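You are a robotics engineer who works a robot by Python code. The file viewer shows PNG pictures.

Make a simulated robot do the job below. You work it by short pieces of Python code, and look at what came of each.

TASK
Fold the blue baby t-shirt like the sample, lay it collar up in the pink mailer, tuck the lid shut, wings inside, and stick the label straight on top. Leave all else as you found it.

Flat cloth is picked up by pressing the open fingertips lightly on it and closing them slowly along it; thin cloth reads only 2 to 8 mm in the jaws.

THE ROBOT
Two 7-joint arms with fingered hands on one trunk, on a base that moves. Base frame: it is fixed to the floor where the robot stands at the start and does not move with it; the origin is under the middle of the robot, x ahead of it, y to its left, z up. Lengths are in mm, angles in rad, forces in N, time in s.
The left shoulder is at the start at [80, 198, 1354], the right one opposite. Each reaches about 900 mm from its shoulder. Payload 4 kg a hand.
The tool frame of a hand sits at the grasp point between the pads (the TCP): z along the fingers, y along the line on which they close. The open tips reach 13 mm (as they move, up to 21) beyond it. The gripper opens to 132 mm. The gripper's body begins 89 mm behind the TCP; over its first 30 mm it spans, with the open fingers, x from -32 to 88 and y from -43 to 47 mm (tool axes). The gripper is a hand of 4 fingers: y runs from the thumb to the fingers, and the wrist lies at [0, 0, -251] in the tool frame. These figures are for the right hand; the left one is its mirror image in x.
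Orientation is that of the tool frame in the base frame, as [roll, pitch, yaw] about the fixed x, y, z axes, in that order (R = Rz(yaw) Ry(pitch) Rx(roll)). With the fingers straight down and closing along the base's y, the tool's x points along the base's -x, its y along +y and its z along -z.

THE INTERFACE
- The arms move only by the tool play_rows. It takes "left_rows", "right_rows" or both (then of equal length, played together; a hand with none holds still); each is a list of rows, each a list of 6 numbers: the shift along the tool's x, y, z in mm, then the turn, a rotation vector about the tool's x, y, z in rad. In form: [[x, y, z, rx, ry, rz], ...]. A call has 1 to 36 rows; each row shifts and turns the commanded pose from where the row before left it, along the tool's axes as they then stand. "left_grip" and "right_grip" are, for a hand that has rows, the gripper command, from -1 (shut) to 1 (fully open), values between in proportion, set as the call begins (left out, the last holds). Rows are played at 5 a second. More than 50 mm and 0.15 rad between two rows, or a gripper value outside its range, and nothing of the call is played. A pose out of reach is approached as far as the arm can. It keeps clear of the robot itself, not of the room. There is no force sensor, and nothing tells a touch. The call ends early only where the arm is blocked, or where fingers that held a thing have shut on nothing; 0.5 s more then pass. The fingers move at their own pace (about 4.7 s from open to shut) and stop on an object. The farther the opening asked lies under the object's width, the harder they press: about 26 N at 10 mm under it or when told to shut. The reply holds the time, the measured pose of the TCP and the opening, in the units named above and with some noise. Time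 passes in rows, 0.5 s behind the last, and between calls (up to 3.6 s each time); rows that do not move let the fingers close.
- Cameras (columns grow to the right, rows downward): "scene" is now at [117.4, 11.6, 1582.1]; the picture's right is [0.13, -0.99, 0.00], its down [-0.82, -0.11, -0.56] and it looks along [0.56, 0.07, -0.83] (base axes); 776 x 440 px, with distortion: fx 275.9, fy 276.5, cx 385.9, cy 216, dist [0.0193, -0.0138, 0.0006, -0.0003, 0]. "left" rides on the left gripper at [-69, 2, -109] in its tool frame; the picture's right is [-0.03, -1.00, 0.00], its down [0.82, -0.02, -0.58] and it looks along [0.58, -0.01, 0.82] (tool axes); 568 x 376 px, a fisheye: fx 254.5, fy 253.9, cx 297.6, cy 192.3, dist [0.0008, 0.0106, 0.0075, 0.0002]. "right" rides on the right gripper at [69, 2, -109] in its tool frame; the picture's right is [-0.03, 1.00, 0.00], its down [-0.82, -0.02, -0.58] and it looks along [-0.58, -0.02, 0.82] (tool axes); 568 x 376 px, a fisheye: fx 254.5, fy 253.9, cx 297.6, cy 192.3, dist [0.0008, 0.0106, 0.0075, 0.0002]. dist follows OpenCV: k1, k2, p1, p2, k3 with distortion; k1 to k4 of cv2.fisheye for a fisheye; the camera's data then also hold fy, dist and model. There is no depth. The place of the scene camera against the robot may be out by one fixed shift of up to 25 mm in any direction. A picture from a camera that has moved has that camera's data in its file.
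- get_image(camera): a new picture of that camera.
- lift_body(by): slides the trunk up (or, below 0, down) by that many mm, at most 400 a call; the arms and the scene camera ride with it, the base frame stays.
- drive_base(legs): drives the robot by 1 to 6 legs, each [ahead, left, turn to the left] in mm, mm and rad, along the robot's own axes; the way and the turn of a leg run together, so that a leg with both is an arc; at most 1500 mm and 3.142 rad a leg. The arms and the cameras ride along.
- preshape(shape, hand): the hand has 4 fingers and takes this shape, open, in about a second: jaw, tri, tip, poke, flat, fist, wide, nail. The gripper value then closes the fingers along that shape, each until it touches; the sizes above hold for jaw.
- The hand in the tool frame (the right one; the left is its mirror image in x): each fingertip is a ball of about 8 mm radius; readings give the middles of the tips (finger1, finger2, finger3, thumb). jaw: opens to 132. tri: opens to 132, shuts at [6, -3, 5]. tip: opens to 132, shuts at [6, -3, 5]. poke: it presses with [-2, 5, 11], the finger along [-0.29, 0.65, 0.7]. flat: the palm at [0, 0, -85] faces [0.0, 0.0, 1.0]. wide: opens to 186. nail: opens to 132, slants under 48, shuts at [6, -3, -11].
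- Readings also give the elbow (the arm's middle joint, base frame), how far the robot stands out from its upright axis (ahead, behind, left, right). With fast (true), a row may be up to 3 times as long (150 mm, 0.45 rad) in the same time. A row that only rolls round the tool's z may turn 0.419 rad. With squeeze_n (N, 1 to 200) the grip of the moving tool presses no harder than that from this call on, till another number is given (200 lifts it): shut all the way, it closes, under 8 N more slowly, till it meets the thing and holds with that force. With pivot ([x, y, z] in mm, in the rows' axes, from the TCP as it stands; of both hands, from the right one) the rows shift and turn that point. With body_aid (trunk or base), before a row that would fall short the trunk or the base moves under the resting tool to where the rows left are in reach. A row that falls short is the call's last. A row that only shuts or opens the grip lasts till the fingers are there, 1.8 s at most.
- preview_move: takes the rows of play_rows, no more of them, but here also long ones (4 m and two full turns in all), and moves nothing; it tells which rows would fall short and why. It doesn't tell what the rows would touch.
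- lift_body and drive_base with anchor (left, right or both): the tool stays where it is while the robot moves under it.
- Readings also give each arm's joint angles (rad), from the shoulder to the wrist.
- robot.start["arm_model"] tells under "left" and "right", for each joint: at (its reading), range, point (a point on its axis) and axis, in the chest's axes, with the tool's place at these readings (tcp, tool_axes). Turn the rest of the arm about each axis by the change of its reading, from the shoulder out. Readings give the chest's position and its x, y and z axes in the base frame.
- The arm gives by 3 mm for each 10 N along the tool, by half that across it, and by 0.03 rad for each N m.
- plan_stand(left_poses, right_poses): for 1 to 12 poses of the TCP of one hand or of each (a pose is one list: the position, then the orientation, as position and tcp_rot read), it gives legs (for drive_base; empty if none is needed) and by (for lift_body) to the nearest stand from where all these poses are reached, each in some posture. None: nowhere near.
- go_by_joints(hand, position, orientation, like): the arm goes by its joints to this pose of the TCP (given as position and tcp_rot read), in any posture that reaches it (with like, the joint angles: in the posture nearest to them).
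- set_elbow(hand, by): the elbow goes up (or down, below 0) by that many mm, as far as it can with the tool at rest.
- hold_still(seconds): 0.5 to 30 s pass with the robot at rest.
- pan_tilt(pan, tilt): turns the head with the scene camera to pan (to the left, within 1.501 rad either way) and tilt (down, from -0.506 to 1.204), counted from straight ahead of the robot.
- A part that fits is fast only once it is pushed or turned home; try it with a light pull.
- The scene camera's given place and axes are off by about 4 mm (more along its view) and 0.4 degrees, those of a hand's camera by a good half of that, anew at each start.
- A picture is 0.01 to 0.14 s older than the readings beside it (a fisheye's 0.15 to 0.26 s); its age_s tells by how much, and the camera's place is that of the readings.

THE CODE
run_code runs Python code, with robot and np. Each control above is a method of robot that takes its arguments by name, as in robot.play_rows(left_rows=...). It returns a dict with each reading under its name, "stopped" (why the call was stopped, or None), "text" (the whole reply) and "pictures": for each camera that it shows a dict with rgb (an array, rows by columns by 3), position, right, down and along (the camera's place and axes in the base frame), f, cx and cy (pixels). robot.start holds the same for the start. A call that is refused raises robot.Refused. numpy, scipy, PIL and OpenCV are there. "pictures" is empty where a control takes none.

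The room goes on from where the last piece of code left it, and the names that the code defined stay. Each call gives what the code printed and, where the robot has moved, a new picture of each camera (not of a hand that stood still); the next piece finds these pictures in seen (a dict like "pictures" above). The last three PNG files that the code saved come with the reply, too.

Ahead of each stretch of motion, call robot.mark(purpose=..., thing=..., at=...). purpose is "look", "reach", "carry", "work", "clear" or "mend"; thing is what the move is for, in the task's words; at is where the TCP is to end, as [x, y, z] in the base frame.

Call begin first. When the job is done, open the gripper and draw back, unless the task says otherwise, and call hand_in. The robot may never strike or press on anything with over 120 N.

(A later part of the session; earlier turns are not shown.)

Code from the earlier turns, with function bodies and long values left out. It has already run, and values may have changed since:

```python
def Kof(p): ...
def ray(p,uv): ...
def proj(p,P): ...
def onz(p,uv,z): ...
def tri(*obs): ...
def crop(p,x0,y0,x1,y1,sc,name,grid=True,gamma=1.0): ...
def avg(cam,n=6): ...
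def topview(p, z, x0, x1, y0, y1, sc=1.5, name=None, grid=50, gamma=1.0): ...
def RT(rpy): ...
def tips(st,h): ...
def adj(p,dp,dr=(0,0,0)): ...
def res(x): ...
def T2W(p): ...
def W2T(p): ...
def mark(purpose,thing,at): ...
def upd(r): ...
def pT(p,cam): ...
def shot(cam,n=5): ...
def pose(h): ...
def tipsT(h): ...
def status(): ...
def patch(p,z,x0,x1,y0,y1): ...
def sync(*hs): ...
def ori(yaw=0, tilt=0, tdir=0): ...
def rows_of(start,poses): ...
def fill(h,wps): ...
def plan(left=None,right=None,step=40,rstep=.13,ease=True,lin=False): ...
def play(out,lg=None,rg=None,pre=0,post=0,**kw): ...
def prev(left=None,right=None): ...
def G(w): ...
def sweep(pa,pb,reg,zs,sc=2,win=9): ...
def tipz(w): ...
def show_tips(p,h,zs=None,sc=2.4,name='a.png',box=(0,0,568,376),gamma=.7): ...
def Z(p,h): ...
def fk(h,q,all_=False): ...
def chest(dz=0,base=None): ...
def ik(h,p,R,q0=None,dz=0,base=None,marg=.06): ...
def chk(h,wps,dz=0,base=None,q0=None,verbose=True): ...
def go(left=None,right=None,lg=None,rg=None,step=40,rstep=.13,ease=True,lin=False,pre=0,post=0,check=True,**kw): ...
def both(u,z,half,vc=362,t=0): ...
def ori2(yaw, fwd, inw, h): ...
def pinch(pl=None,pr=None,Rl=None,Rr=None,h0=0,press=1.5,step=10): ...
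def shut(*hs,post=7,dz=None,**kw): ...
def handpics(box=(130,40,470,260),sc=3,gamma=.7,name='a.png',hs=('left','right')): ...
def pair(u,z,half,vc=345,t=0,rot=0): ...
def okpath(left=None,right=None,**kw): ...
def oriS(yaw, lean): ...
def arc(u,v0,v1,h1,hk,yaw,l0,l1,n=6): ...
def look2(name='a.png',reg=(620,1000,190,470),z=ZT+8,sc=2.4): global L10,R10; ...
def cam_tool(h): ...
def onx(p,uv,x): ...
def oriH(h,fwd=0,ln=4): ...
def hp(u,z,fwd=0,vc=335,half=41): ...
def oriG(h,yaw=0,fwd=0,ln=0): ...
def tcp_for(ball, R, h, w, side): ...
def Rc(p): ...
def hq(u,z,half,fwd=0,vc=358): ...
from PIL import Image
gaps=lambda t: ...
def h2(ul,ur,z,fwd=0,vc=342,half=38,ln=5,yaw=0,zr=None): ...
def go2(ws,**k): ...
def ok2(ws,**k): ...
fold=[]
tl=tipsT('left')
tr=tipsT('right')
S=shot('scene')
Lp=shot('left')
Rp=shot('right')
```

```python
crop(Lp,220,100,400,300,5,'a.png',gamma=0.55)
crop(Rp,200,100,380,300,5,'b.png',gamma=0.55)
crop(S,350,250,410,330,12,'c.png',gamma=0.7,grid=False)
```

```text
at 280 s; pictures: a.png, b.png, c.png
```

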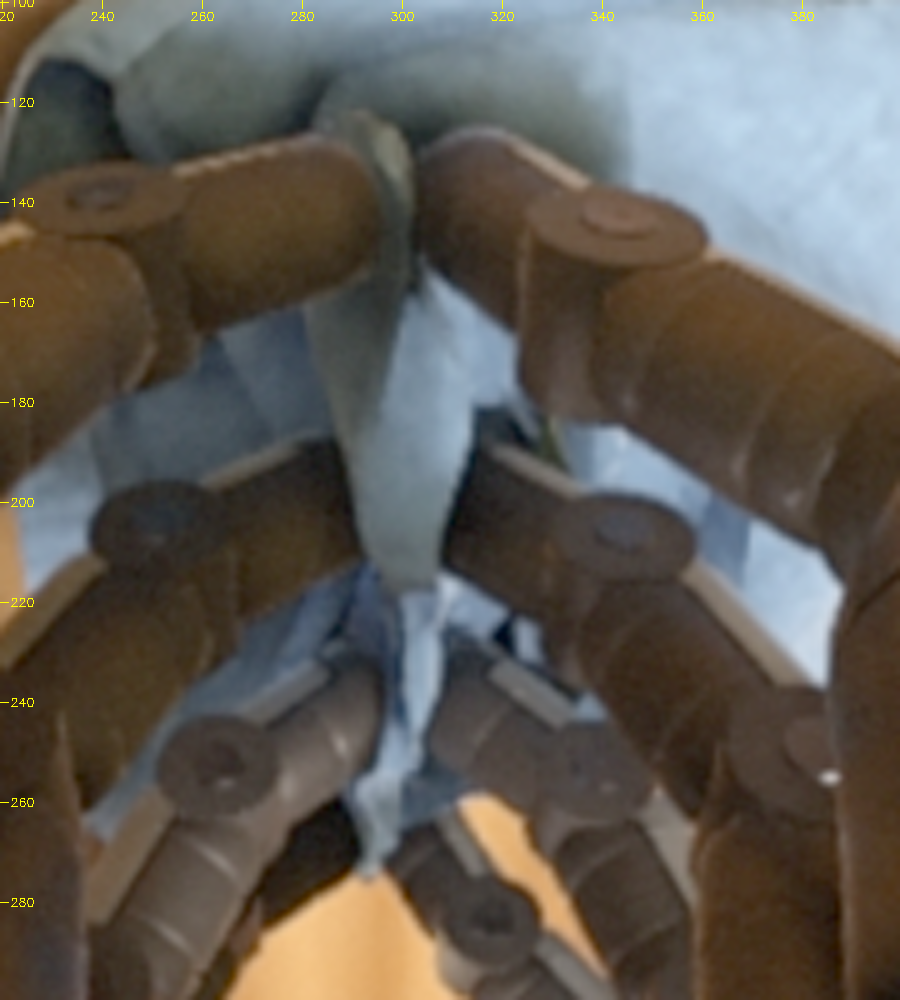

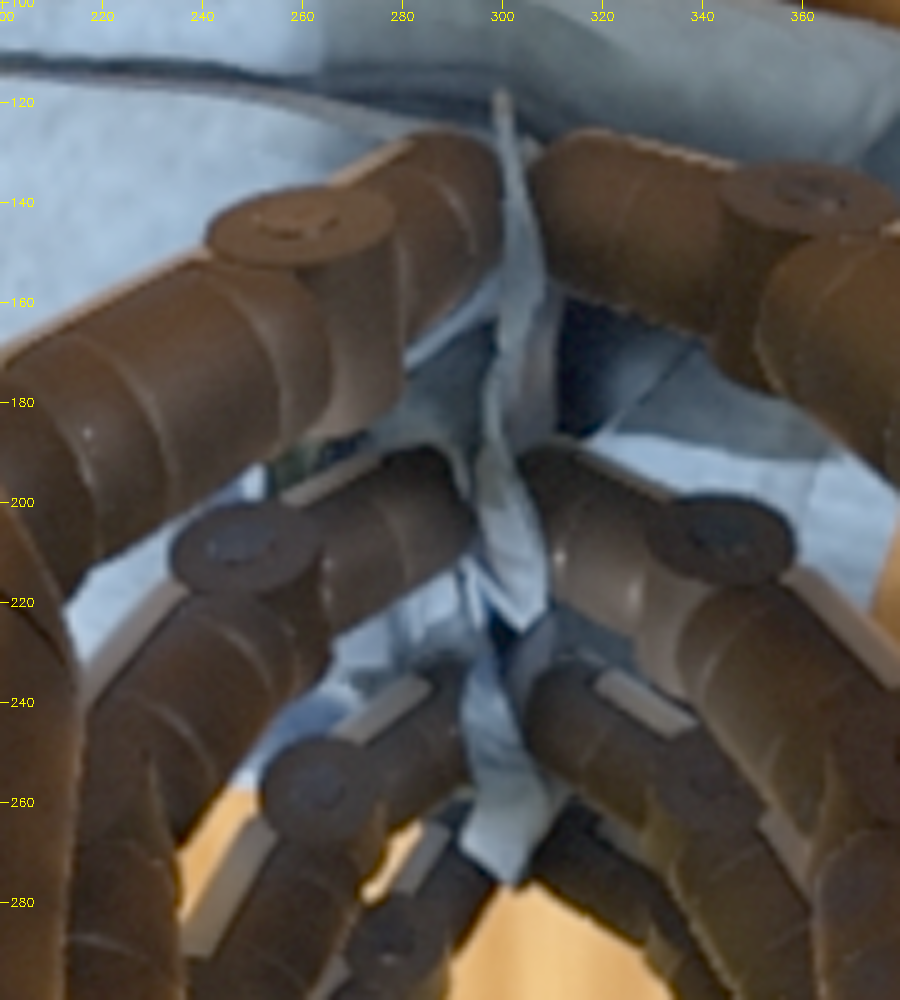

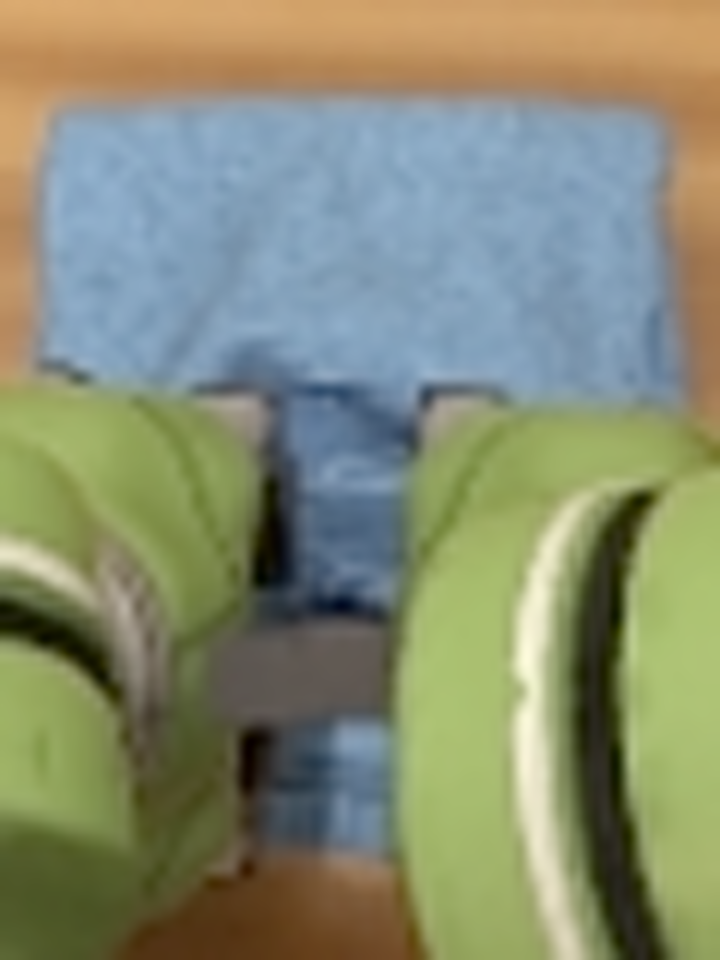

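```python
mark('clear','hem of the blue t-shirt',(632,390,862))
go2([h2(661,659,831,16,351.5,38,5,-3),h2(652,650,830,10,351.5,38,5,-3),h2(640,638,829,5,351.5,38,5,-3)],lg=G(44),rg=G(44),step=2.8,ease=False,post=1,check=False)
tl=tipsT('left'); tr=tipsT('right'); print(tl,tr)
go2([h2(630,628,831,5,351.5,38,5,-3),h2(626,624,842,6,351.5,38,5,-3),h2(630,628,862,8,351.5,38,5,-3)],step=10,ease=False,check=False)
S=shot('scene'); Lp=shot('left'); Rp=shot('right')
topview(S,815,560,860,220,480,sc=3,name='a.png',grid=20,gamma=0.8)
handpics(box=(100,40,500,300),sc=2.6,name='b.png',gamma=0.6)
```

```text
left [640.7 388.7 828.9] err [ 0.7 -0.8 -0.1] rot err 0.004 w 21.3
right [638.6 313.1 828.9] err [ 0.6 -0.4 -0.1] rot err 0.002 w 27.3
[[626.1 407.1 821.9]
 [624.  371.4 826.3]
 [655.8 369.5 827.4]
 [661.3 405.2 824.1]] [[617.5 296.8 820. ]
 [618.8 332.9 823.5]
 [660.2 330.7 827.2]
 [660.  294.7 824.8]]
left [630.6 388.9 861.7] err [ 0.6 -0.6 -0.3] rot err 0.006 w 44.3
right [627.9 313.  862. ] err [-0.1 -0.5  0. ] rot err 0.006 w 44.3
at 284 s; pictures: scene, right, left, a.png, b.png
```

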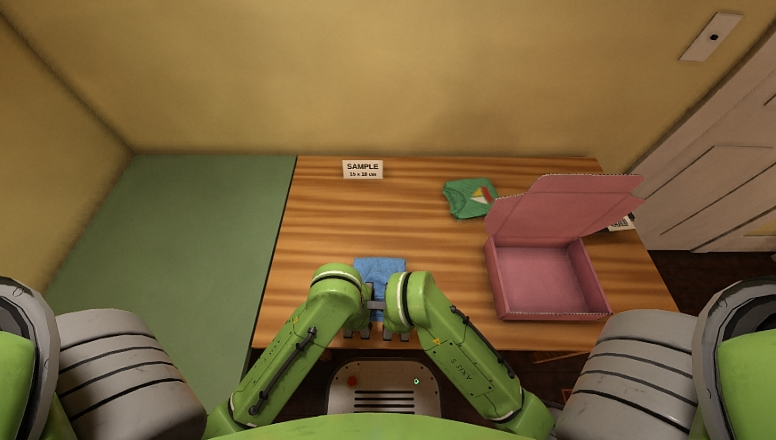

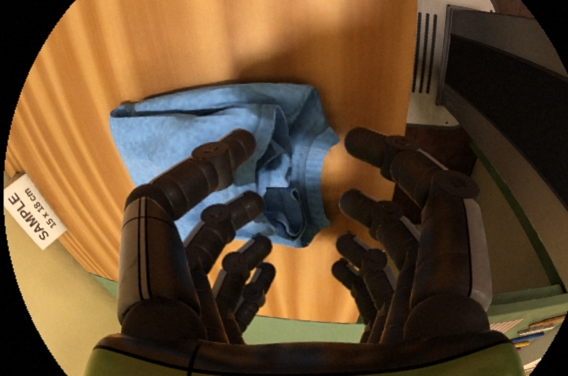

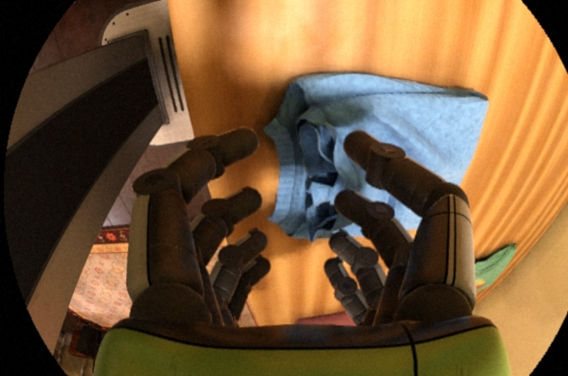

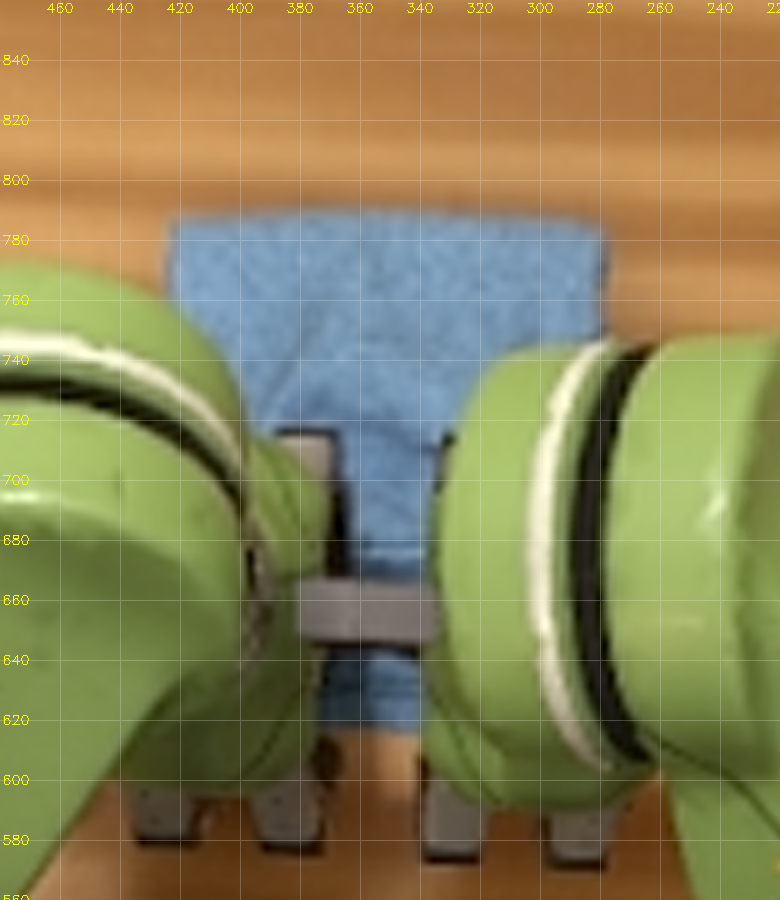

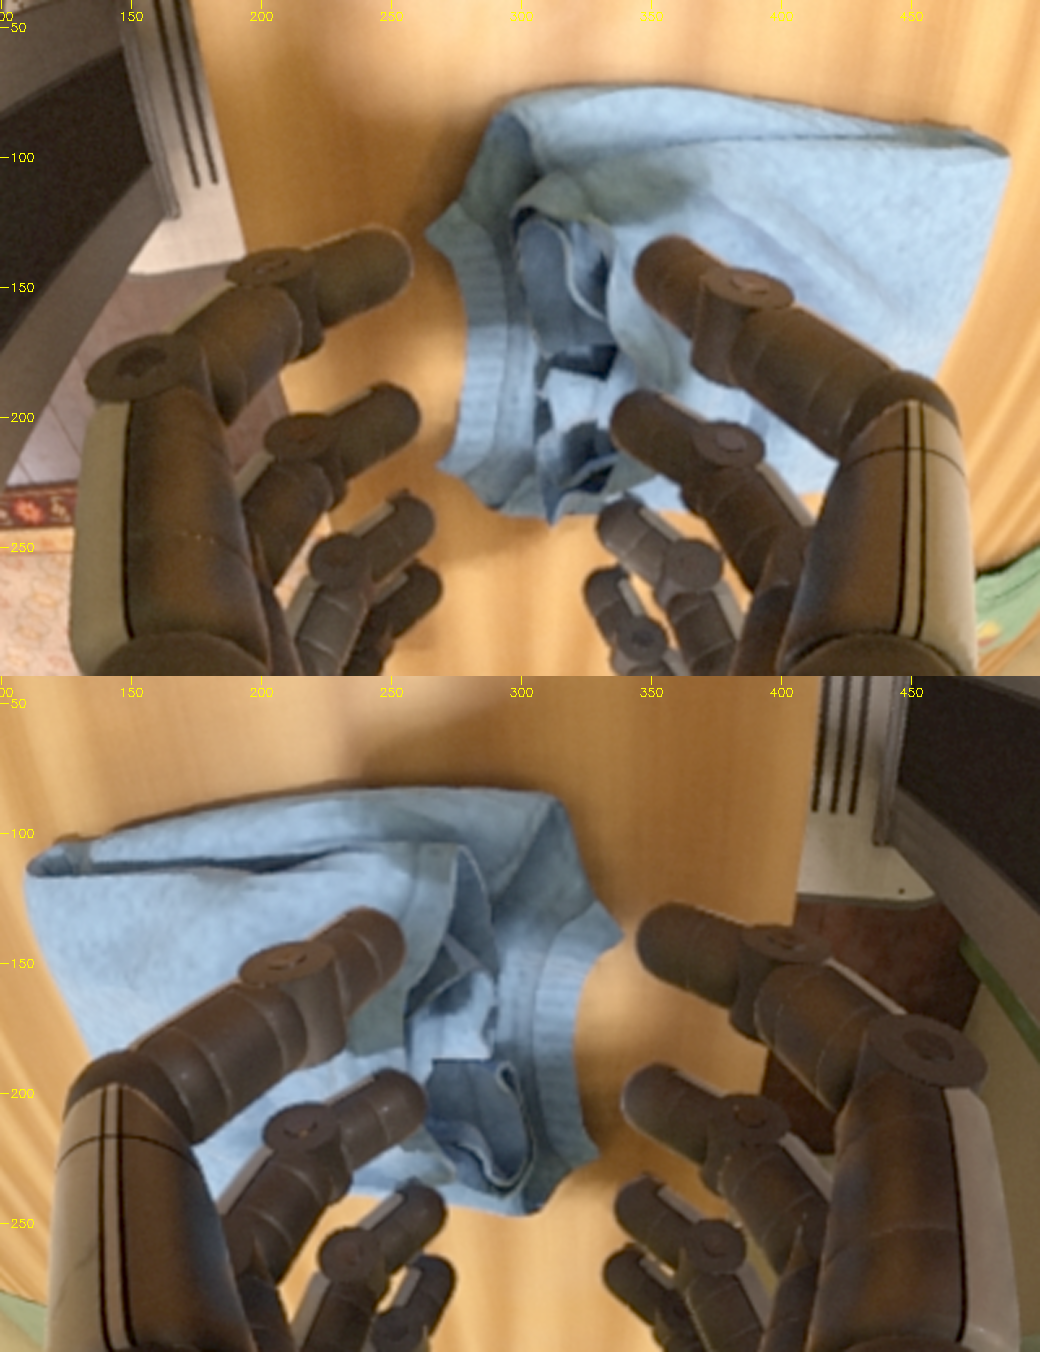

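```python
print('L tip',tri((Lp,(263.5,129)),(Rp,(329.5,225))))
print('R tip',tri((Lp,(267,218)),(Rp,(339,140))))
print('hem L corner',tri((Lp,(297,120)),(Rp,(297,237))))
print('hem R corner',tri((Lp,(311,241)),(Rp,(276,104))))
print('flap L inner corner',tri((Lp,(333,185)),(Rp,(263,187))))
topview(Lp,822,590,810,260,450,sc=4,name='a.png',grid=20,gamma=0.6)
topview(Rp,822,590,810,260,450,sc=4,name='b.png',grid=20,gamma=0.6)
a=Image.open('a.png'); b=Image.open('b.png')
im=Image.new('RGB',(a.width+b.width,a.height)); im.paste(a,(0,0)); im.paste(b,(a.width,0)); im.save('a.png')
topview(Lp,806,590,810,260,450,sc=4,name='c.png',grid=20,gamma=0.6)
topview(Rp,806,590,810,260,450,sc=4,name='b.png',grid=20,gamma=0.6)
a=Image.open('c.png'); b=Image.open('b.png')
im=Image.new('RGB',(a.width+b.width,a.height)); im.paste(a,(0,0)); im.paste(b,(a.width,0)); im.save('b.png')
import os; os.remove('c.png')
```

```text
L tip (array([614.3, 396.6, 815.7]), [1.0723929929118603, 0.7799448524158118])
R tip (array([608.1, 315.5, 814.9]), [0.8628989099291018, 1.086325544701435])
hem L corner (array([638.3, 404.2, 824.4]), [4.6200580927681285, 3.211924154933513])
hem R corner (array([644.6, 286.9, 822.6]), [0.24562512288648, 0.3803948617189426])
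flap L inner corner (array([661.4, 350.1, 823.6]), [1.057194490531527, 1.0490975138116607])
at 284 s; pictures: a.png, b.png
```

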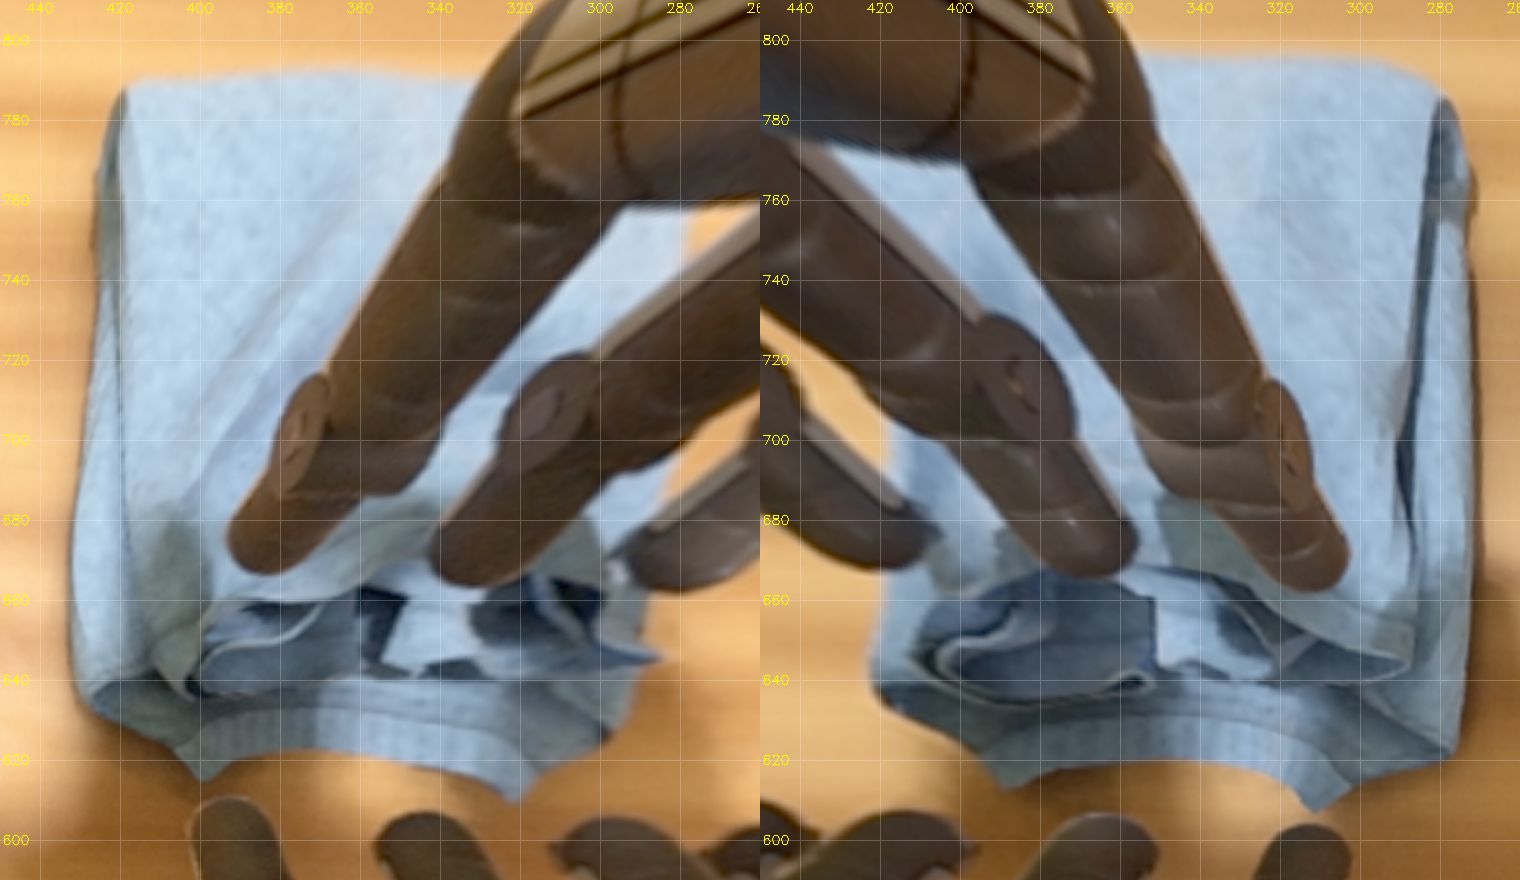

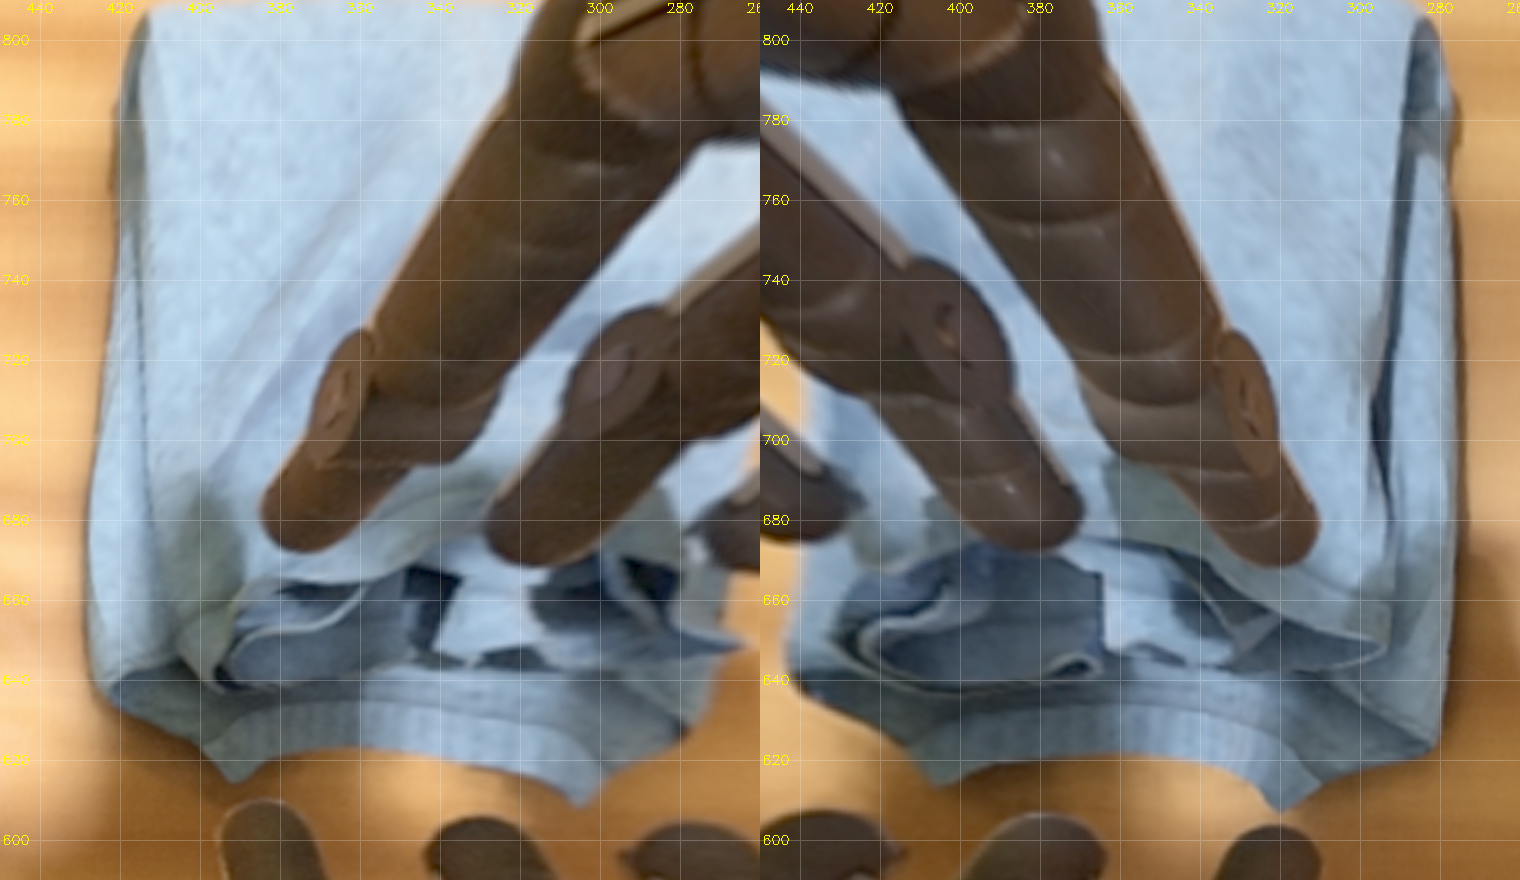

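```python
mark('reach','folded blue t-shirt (open end, all layers)',(661,389,818))
go2([h2(637,632.5,838,7,351,38,5,-3.5),h2(638,633.5,816.5,7,351,38,5,-3.5)],lg=G(52),rg=G(52),step=12)
tl=tipsT('left'); tr=tipsT('right'); print(tl,tr)
handpics(box=(100,40,500,300),sc=2.6,name='b.png',gamma=0.6)
```

```text
left [638.2 388.  819.1] err [ 0.2 -1.   2.6] rot err 0.007 w 52.4
right [632.8 313.1 818.9] err [-0.7  0.1  2.4] rot err 0.004 w 52.1
[[607.4 407.7 809.5]
 [603.9 372.2 812.3]
 [671.2 367.9 819.5]
 [673.9 403.5 817.1]] [[599.5 297.4 809.2]
 [600.4 333.1 811.4]
 [668.4 329.  820.1]
 [665.7 293.8 815.9]]
at 285 s; pictures: scene, right, left, b.png
```

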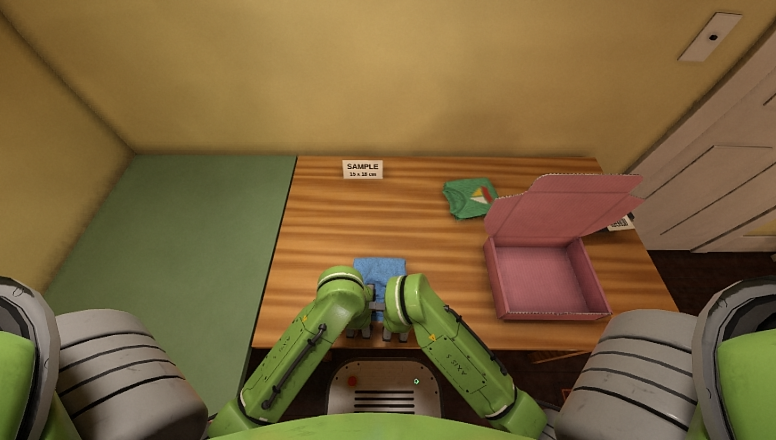

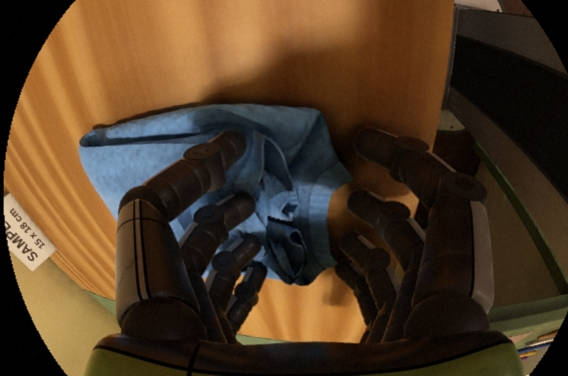

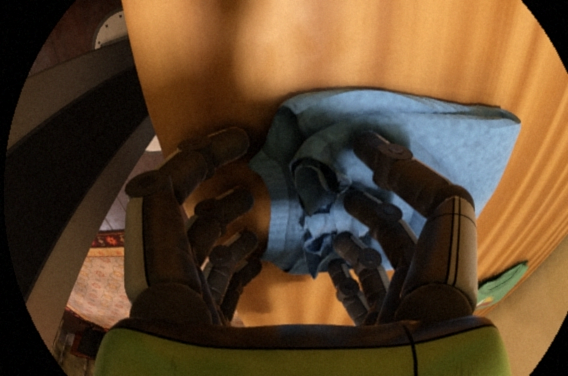

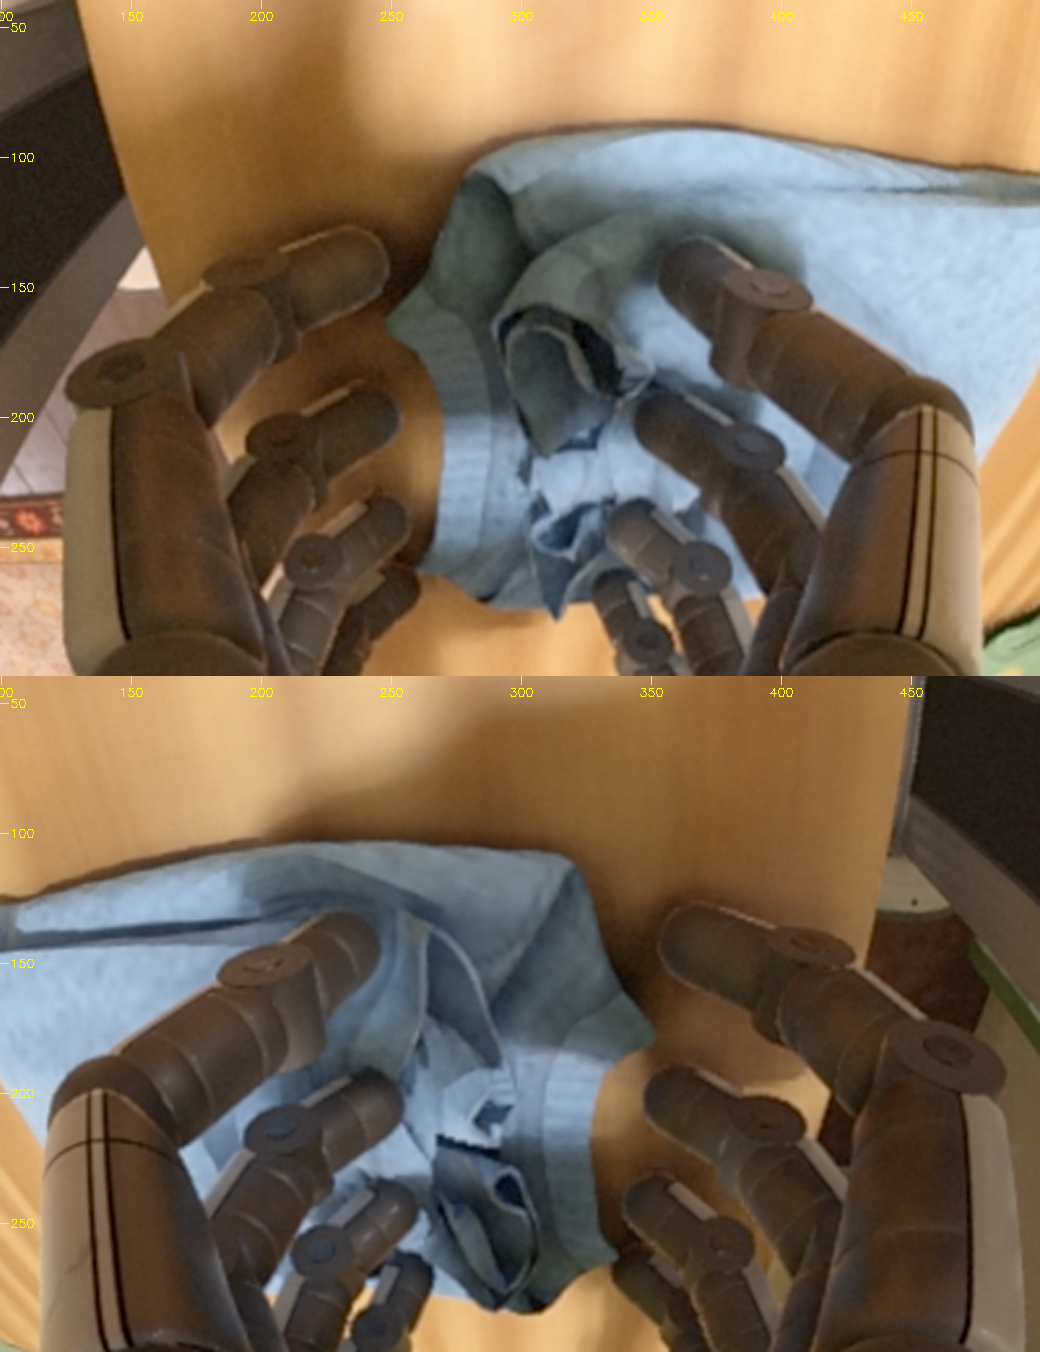

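```python
go2([h2(638,633.5,814.6,3.5,351,38,5,-3.5)],step=3,ease=False,check=False)
tl=tipsT('left'); tr=tipsT('right'); print(tl,tr)
go2([h2(651,646.5,814.4,5,350.3,38,5,-3.5),h2(663,658.5,814.4,7.5,349.6,38,5,-3.5)],lg=-1,rg=-1,step=2.8,ease=False,post=4,check=False)
tl=tipsT('left'); tr=tipsT('right'); print(tl,tr,gaps(tl),gaps(tr))
handpics(box=(160,60,440,300),sc=3,name='b.png',gamma=0.55)
```

```text
left [639.5 387.8 818.2] err [ 1.5 -1.2  3.6] rot err 0.013 w 51.6
right [634.2 313.3 818.3] err [0.7 0.3 3.7] rot err 0.008 w 51.6
[[607.2 407.9 808.9]
 [604.9 372.1 813.2]
 [670.9 367.  817.1]
 [675.  403.4 814.3]] [[600.8 297.4 808.3]
 [601.8 333.4 811.9]
 [667.6 329.4 817.3]
 [666.9 294.  813.3]]
left [663.5 385.5 818.9] err [ 0.5 -2.1  4.5] rot err 0.009 w 4.9
right [659.2 312.3 819.1] err [0.7 0.7 4.7] rot err 0.015 w 0.0
[[656.8 403.1 811. ]
 [657.5 367.7 813.1]
 [672.3 367.2 816.9]
 [674.2 402.6 815.6]] [[646.9 295.3 810.4]
 [654.6 331.1 813.8]
 [668.7 329.8 818.4]
 [665.6 294.3 814.1]] (18.0, 15.2) (19.1, 14.9)
at 289 s; pictures: scene, right, left, b.png
```

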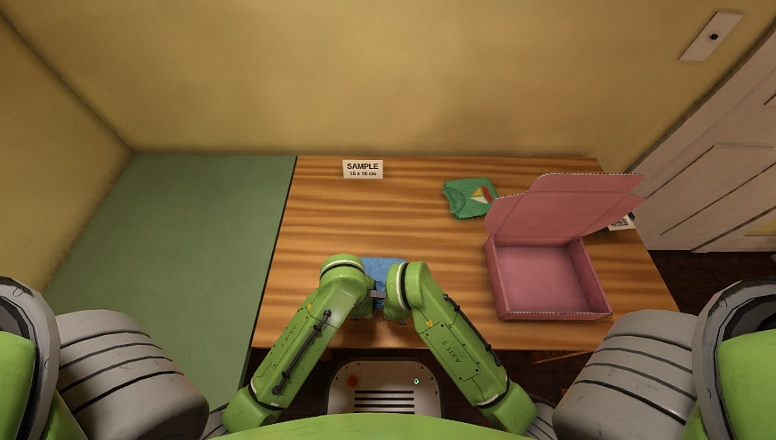

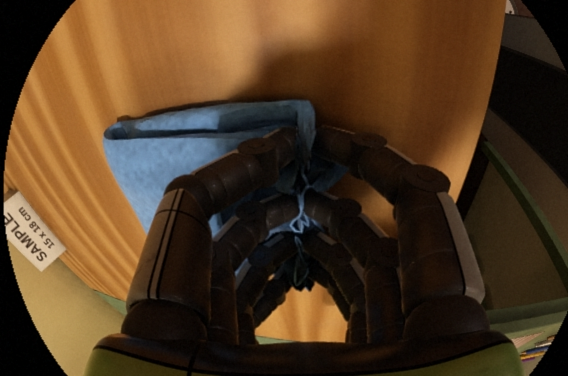

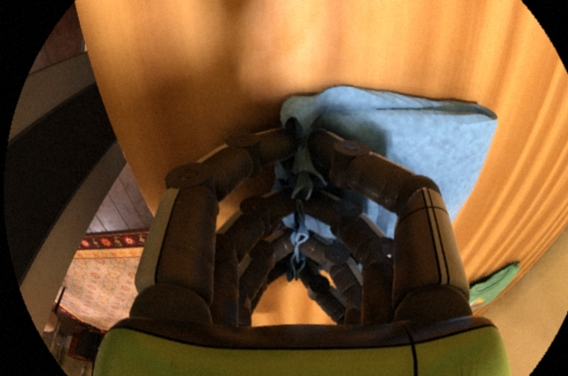

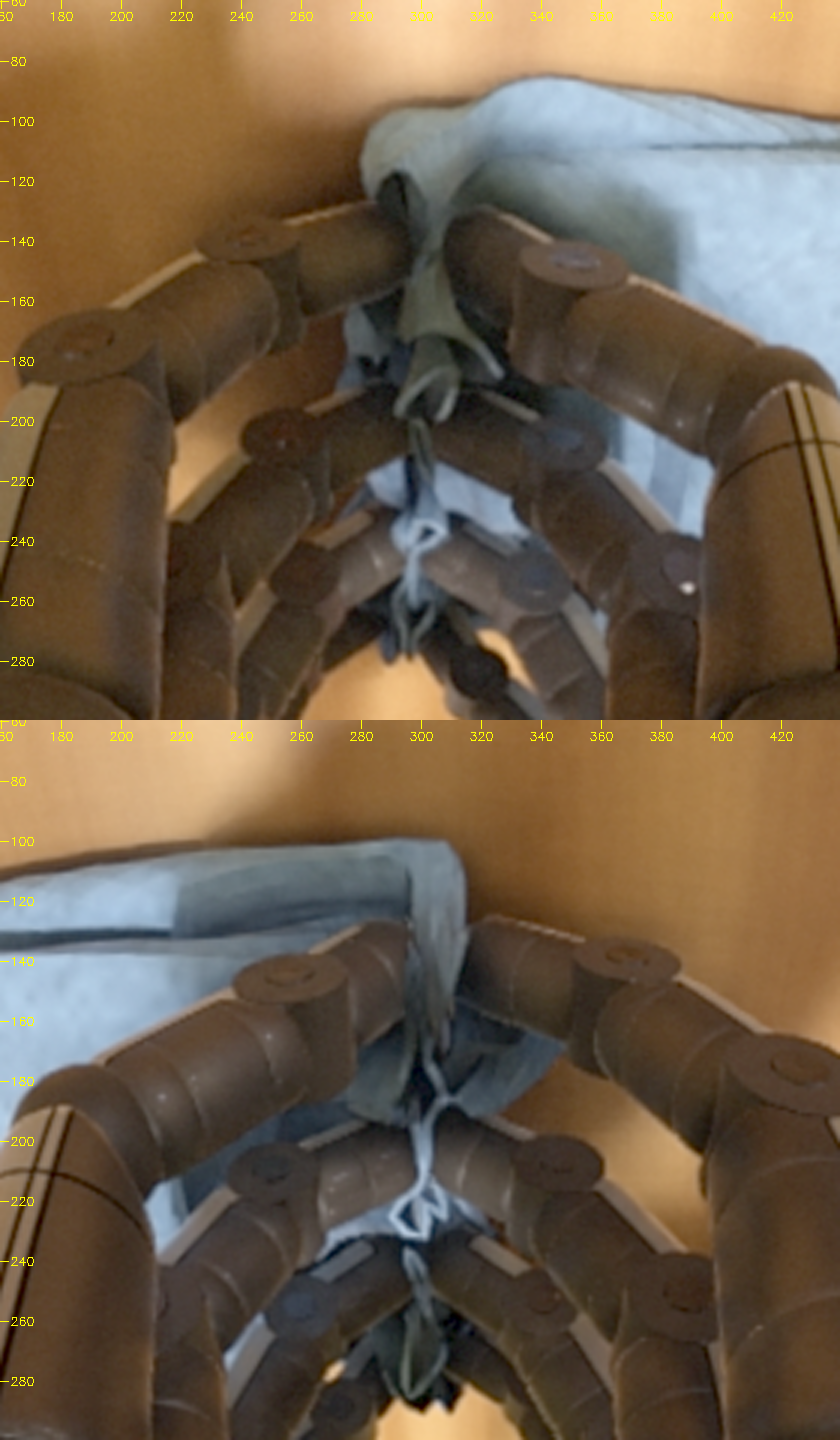

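```python
mark('carry','folded blue t-shirt',(765,385,990))
go2([h2(665,660.5,835,7,349.6,38,5,-3.5),h2(673,668.5,865,6,349.3,38,5,-3.5)],step=14)
tl=tipsT('left'); tr=tipsT('right'); print(tl,tr,gaps(tl),gaps(tr))
handpics(box=(130,40,480,300),sc=3,name='b.png',gamma=0.55)
```

```text
left [673.8 386.2 865.6] err [ 0.8 -1.1  0.6] rot err 0.008 w 5.1
right [668.9 311.4 865.3] err [0.4 0.1 0.3] rot err 0.007 w 0.0
[[666.8 403.9 857.9]
 [667.6 368.5 860. ]
 [682.5 368.  863.3]
 [684.4 403.4 862.1]] [[656.4 294.4 857.1]
 [664.1 330.2 860.1]
 [678.4 328.9 864.2]
 [674.5 292.2 859.2]] (18.0, 15.2) (18.3, 14.9)
at 291 s; pictures: scene, right, left, b.png
```

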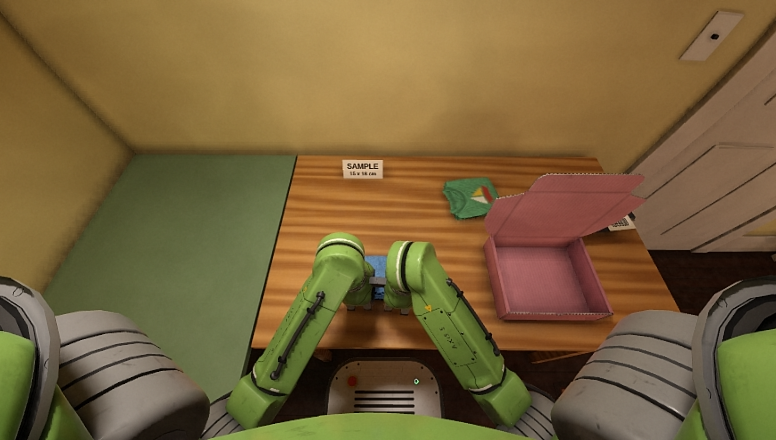

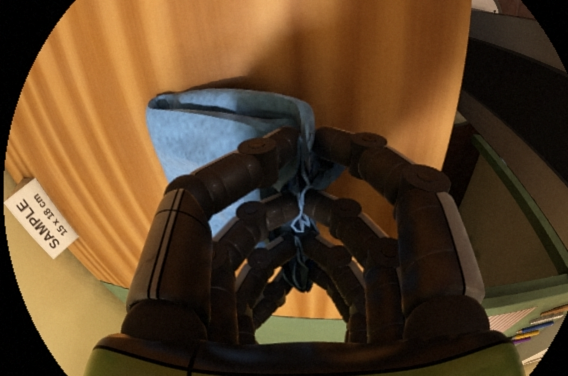

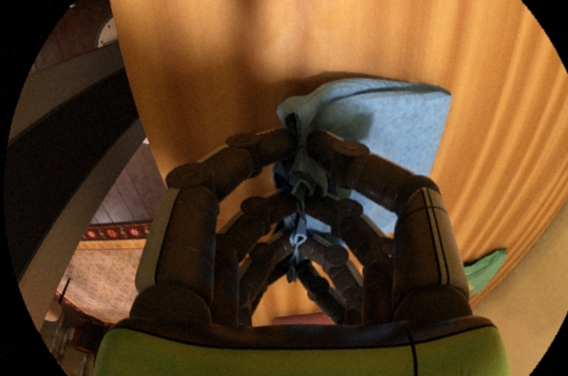

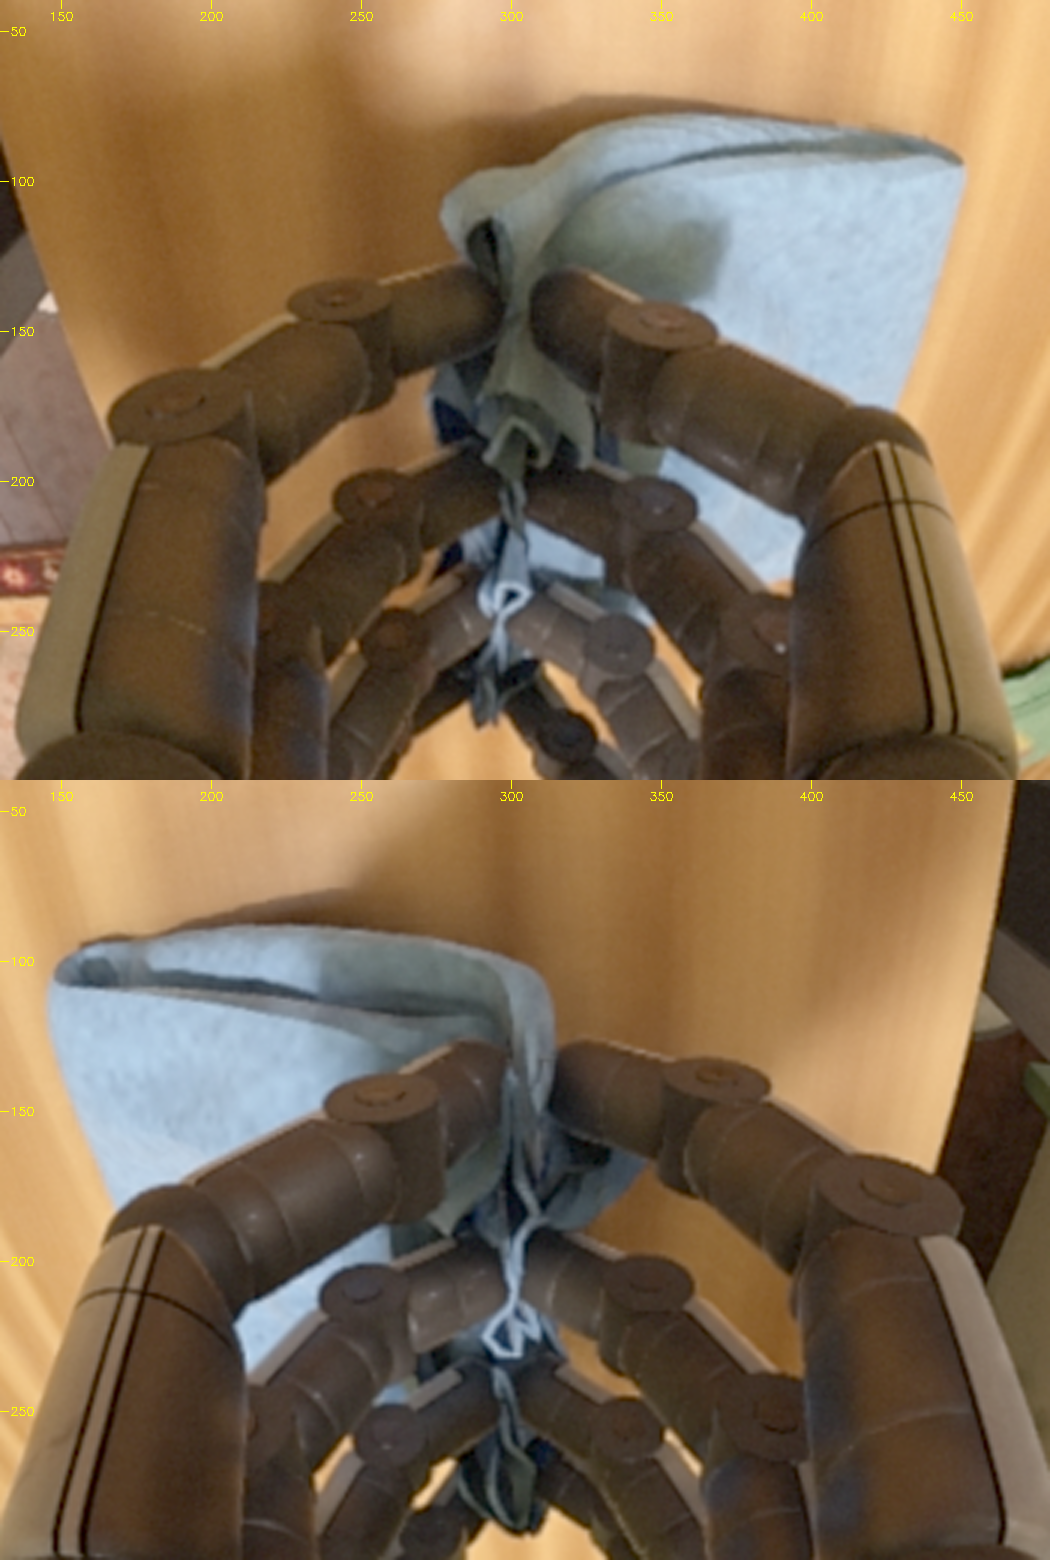

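```python
go2([h2(692,688,905,6,349,38,5,-3),h2(722,719,945,6,348.5,38,5,-2),h2(748,747,978,8,348,38,5,0)],step=20)
tl=tipsT('left'); tr=tipsT('right'); print(tl,tr,gaps(tl),gaps(tr))
handpics(box=(130,20,480,300),sc=2.6,name='b.png',gamma=0.55)
status()
ws=[h2(650,650,1045,8,-76),h2(655,655,950,5,-76),h2(720,720,900,8,-76),h2(765,765,828,12,-76),h2(790,790,830,30,-76)]
for bu in (200,250):
  for cz in (1340,1375):
    print('base',bu,cz)
    for h,i in (('left',0),('right',1)):
        chk(h,[w[i] for w in ws],base=(bu,-76,0,cz))
```

```text
left [748.4 384.7 978.4] err [ 0.4 -1.3  0.4] rot err 0.003 w 5.1
right [746.9 309.7 978.3] err [-0.1 -0.3  0.3] rot err 0.007 w 0.0
[[740.7 401.9 970.4]
 [743.5 366.6 972.7]
 [758.2 367.  976.4]
 [758.1 402.4 975.1]] [[735.7 292.  969.7]
 [741.1 328.2 973. ]
 [754.4 328.  976.5]
 [753.8 290.8 972.3]] (18.0, 15.2) (18.3, 13.8)
left [748.4 384.7 978.4] x [-0.01, -1.0, 0.08] z [0.14, -0.09, -0.99] w 5.1 jaw q [-0.46, -0.73, 1.44, 1.48, 1.19, -2.73, -1.51]
right [746.9 309.7 978.3] x [0.01, -1.0, -0.09] z [0.14, 0.09, -0.99] w 0.0 jaw q [-0.51, -0.68, 1.41, 1.47, 1.96, 2.75, -0.68]
base [369.8 337.6] -0.003 chest z 1309.3 t 293.9
base 200 1340
left [ 650.  -38. 1045.] err 0 0.00 [-0.39, -0.43, 1.51, 1.11, 1.26, -2.79, -1.52]
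left [655. -38. 950.] err 0 0.00 [-0.37, -0.29, 1.06, 1.3, 1.09, -2.56, -1.72]
left [720. -38. 900.] err 0 0.00 [-0.33, -0.01, 0.7, 1.27, 0.85, -2.26, -2.0]
left [765. -38. 828.] err 0 0.00 [-0.31, 0.16, 0.43, 1.17, 0.6, -1.84, -2.26]
left [790. -38. 830.] err 0 0.00 [-0.34, 0.03, 0.36, 1.35, 0.32, -1.44, -2.4]
right [ 650. -114. 1045.] err 0 0.00 [-0.39, -0.43, 1.52, 1.11, 1.95, 2.78, -0.82]
right [ 655. -114.  950.] err 0 0.00 [-0.37, -0.29, 1.07, 1.29, 2.17, 2.56, -0.64]
right [ 720. -114.  900.] err 0 0.00 [-0.33, -0.03, 0.74, 1.23, 2.38, 2.24, -0.47]
right [ 765. -114.  828.] err 0 0.00 [-0.31, 0.14, 0.48, 1.13, 2.59, 1.83, -0.28]
right [ 790. -114.  830.] err 0 0.00 [-0.34, 0.0, 0.42, 1.3, 2.64, 1.43, -0.08]
base 200 1375
left [ 650.  -38. 1045.] err 0 0.00 [-0.39, -0.4, 1.33, 1.24, 1.18, -2.7, -1.6]
left [655. -38. 950.] err 0 0.00 [-0.37, -0.26, 0.92, 1.35, 0.99, -2.43, -1.82]
left [720. -38. 900.] err 0 0.00 [-0.33, 0.0, 0.62, 1.25, 0.77, -2.12, -2.08]
left [765. -38. 828.] err 0 0.00 [-0.31, 0.18, 0.36, 1.1, 0.54, -1.71, -2.32]
left [790. -38. 830.] err 0 0.00 [-0.34, 0.06, 0.31, 1.27, 0.27, -1.31, -2.44]
right [ 650. -114. 1045.] err 0 0.00 [-0.39, -0.4, 1.34, 1.23, 2.04, 2.69, -0.74]
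right [ 655. -114.  950.] err 0 0.00 [-0.37, -0.26, 0.93, 1.34, 2.27, 2.43, -0.54]
right [ 720. -114.  900.] err 0 0.00 [-0.33, -0.02, 0.66, 1.22, 2.46, 2.11, -0.39]
right [ 765. -114.  828.] err 0 0.00 [-0.31, 0.16, 0.41, 1.07, 2.65, 1.7, -0.22]
right [ 790. -114.  830.] err 0 0.00 [-0.34, 0.03, 0.36, 1.23, 2.68, 1.3, -0.02]
base 250 1340
left [ 650.  -38. 1045.] err 2 0.01 [-0.45, -0.67, 1.6, 1.29, 1.26, -2.8, -1.45]
left [655. -38. 950.] err 0 0.00 [-0.42, -0.49, 1.13, 1.44, 1.11, -2.6, -1.64]
left [720. -38. 900.] err 0 0.00 [-0.37, -0.2, 0.78, 1.42, 0.89, -2.32, -1.91]
left [765. -38. 828.] err 0 0.00 [-0.34, -0.03, 0.49, 1.34, 0.63, -1.92, -2.19]
left [790. -38. 830.] err 0 0.00 [-0.39, -0.13, 0.4, 1.51, 0.32, -1.49, -2.34]
right [ 650. -114. 1045.] err 2 0.01 [-0.45, -0.67, 1.6, 1.29, 1.92, 2.8, -0.79]
right [ 655. -114.  950.] err 0 0.00 [-0.43, -0.48, 1.13, 1.45, 2.12, 2.6, -0.62]
right [ 720. -114.  900.] err 0 0.00 [-0.37, -0.21, 0.8, 1.39, 2.33, 2.31, -0.47]
right [ 765. -114.  828.] err 0 0.00 [-0.34, -0.05, 0.54, 1.3, 2.54, 1.9, -0.28]
right [ 790. -114.  830.] err 0 0.00 [-0.39, -0.16, 0.45, 1.47, 2.6, 1.48, -0.05]
base 250 1375
left [ 650.  -38. 1045.] err 0 0.00 [-0.45, -0.62, 1.42, 1.39, 1.19, -2.72, -1.52]
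left [655. -38. 950.] err 0 0.00 [-0.42, -0.44, 0.97, 1.5, 1.01, -2.47, -1.74]
left [720. -38. 900.] err 0 0.00 [-0.37, -0.18, 0.68, 1.41, 0.8, -2.18, -2.01]
left [765. -38. 828.] err 0 0.00 [-0.34, -0.0, 0.42, 1.28, 0.57, -1.78, -2.25]
left [790. -38. 830.] err 0 0.00 [-0.39, -0.11, 0.34, 1.43, 0.27, -1.36, -2.37]
right [ 650. -114. 1045.] err 0 0.00 [-0.45, -0.61, 1.41, 1.39, 1.98, 2.73, -0.73]
right [ 655. -114.  950.] err 0 0.00 [-0.43, -0.43, 0.95, 1.51, 2.22, 2.48, -0.53]
right [ 720. -114.  900.] err 0 0.00 [-0.37, -0.18, 0.68, 1.41, 2.41, 2.18, -0.39]
right [ 765. -114.  828.] err 0 0.00 [-0.34, -0.01, 0.44, 1.27, 2.6, 1.77, -0.22]
right [ 790. -114.  830.] err 0 0.00 [-0.39, -0.12, 0.37, 1.41, 2.64, 1.35, 0.0]
at 294 s; pictures: scene, right, left, b.png
```

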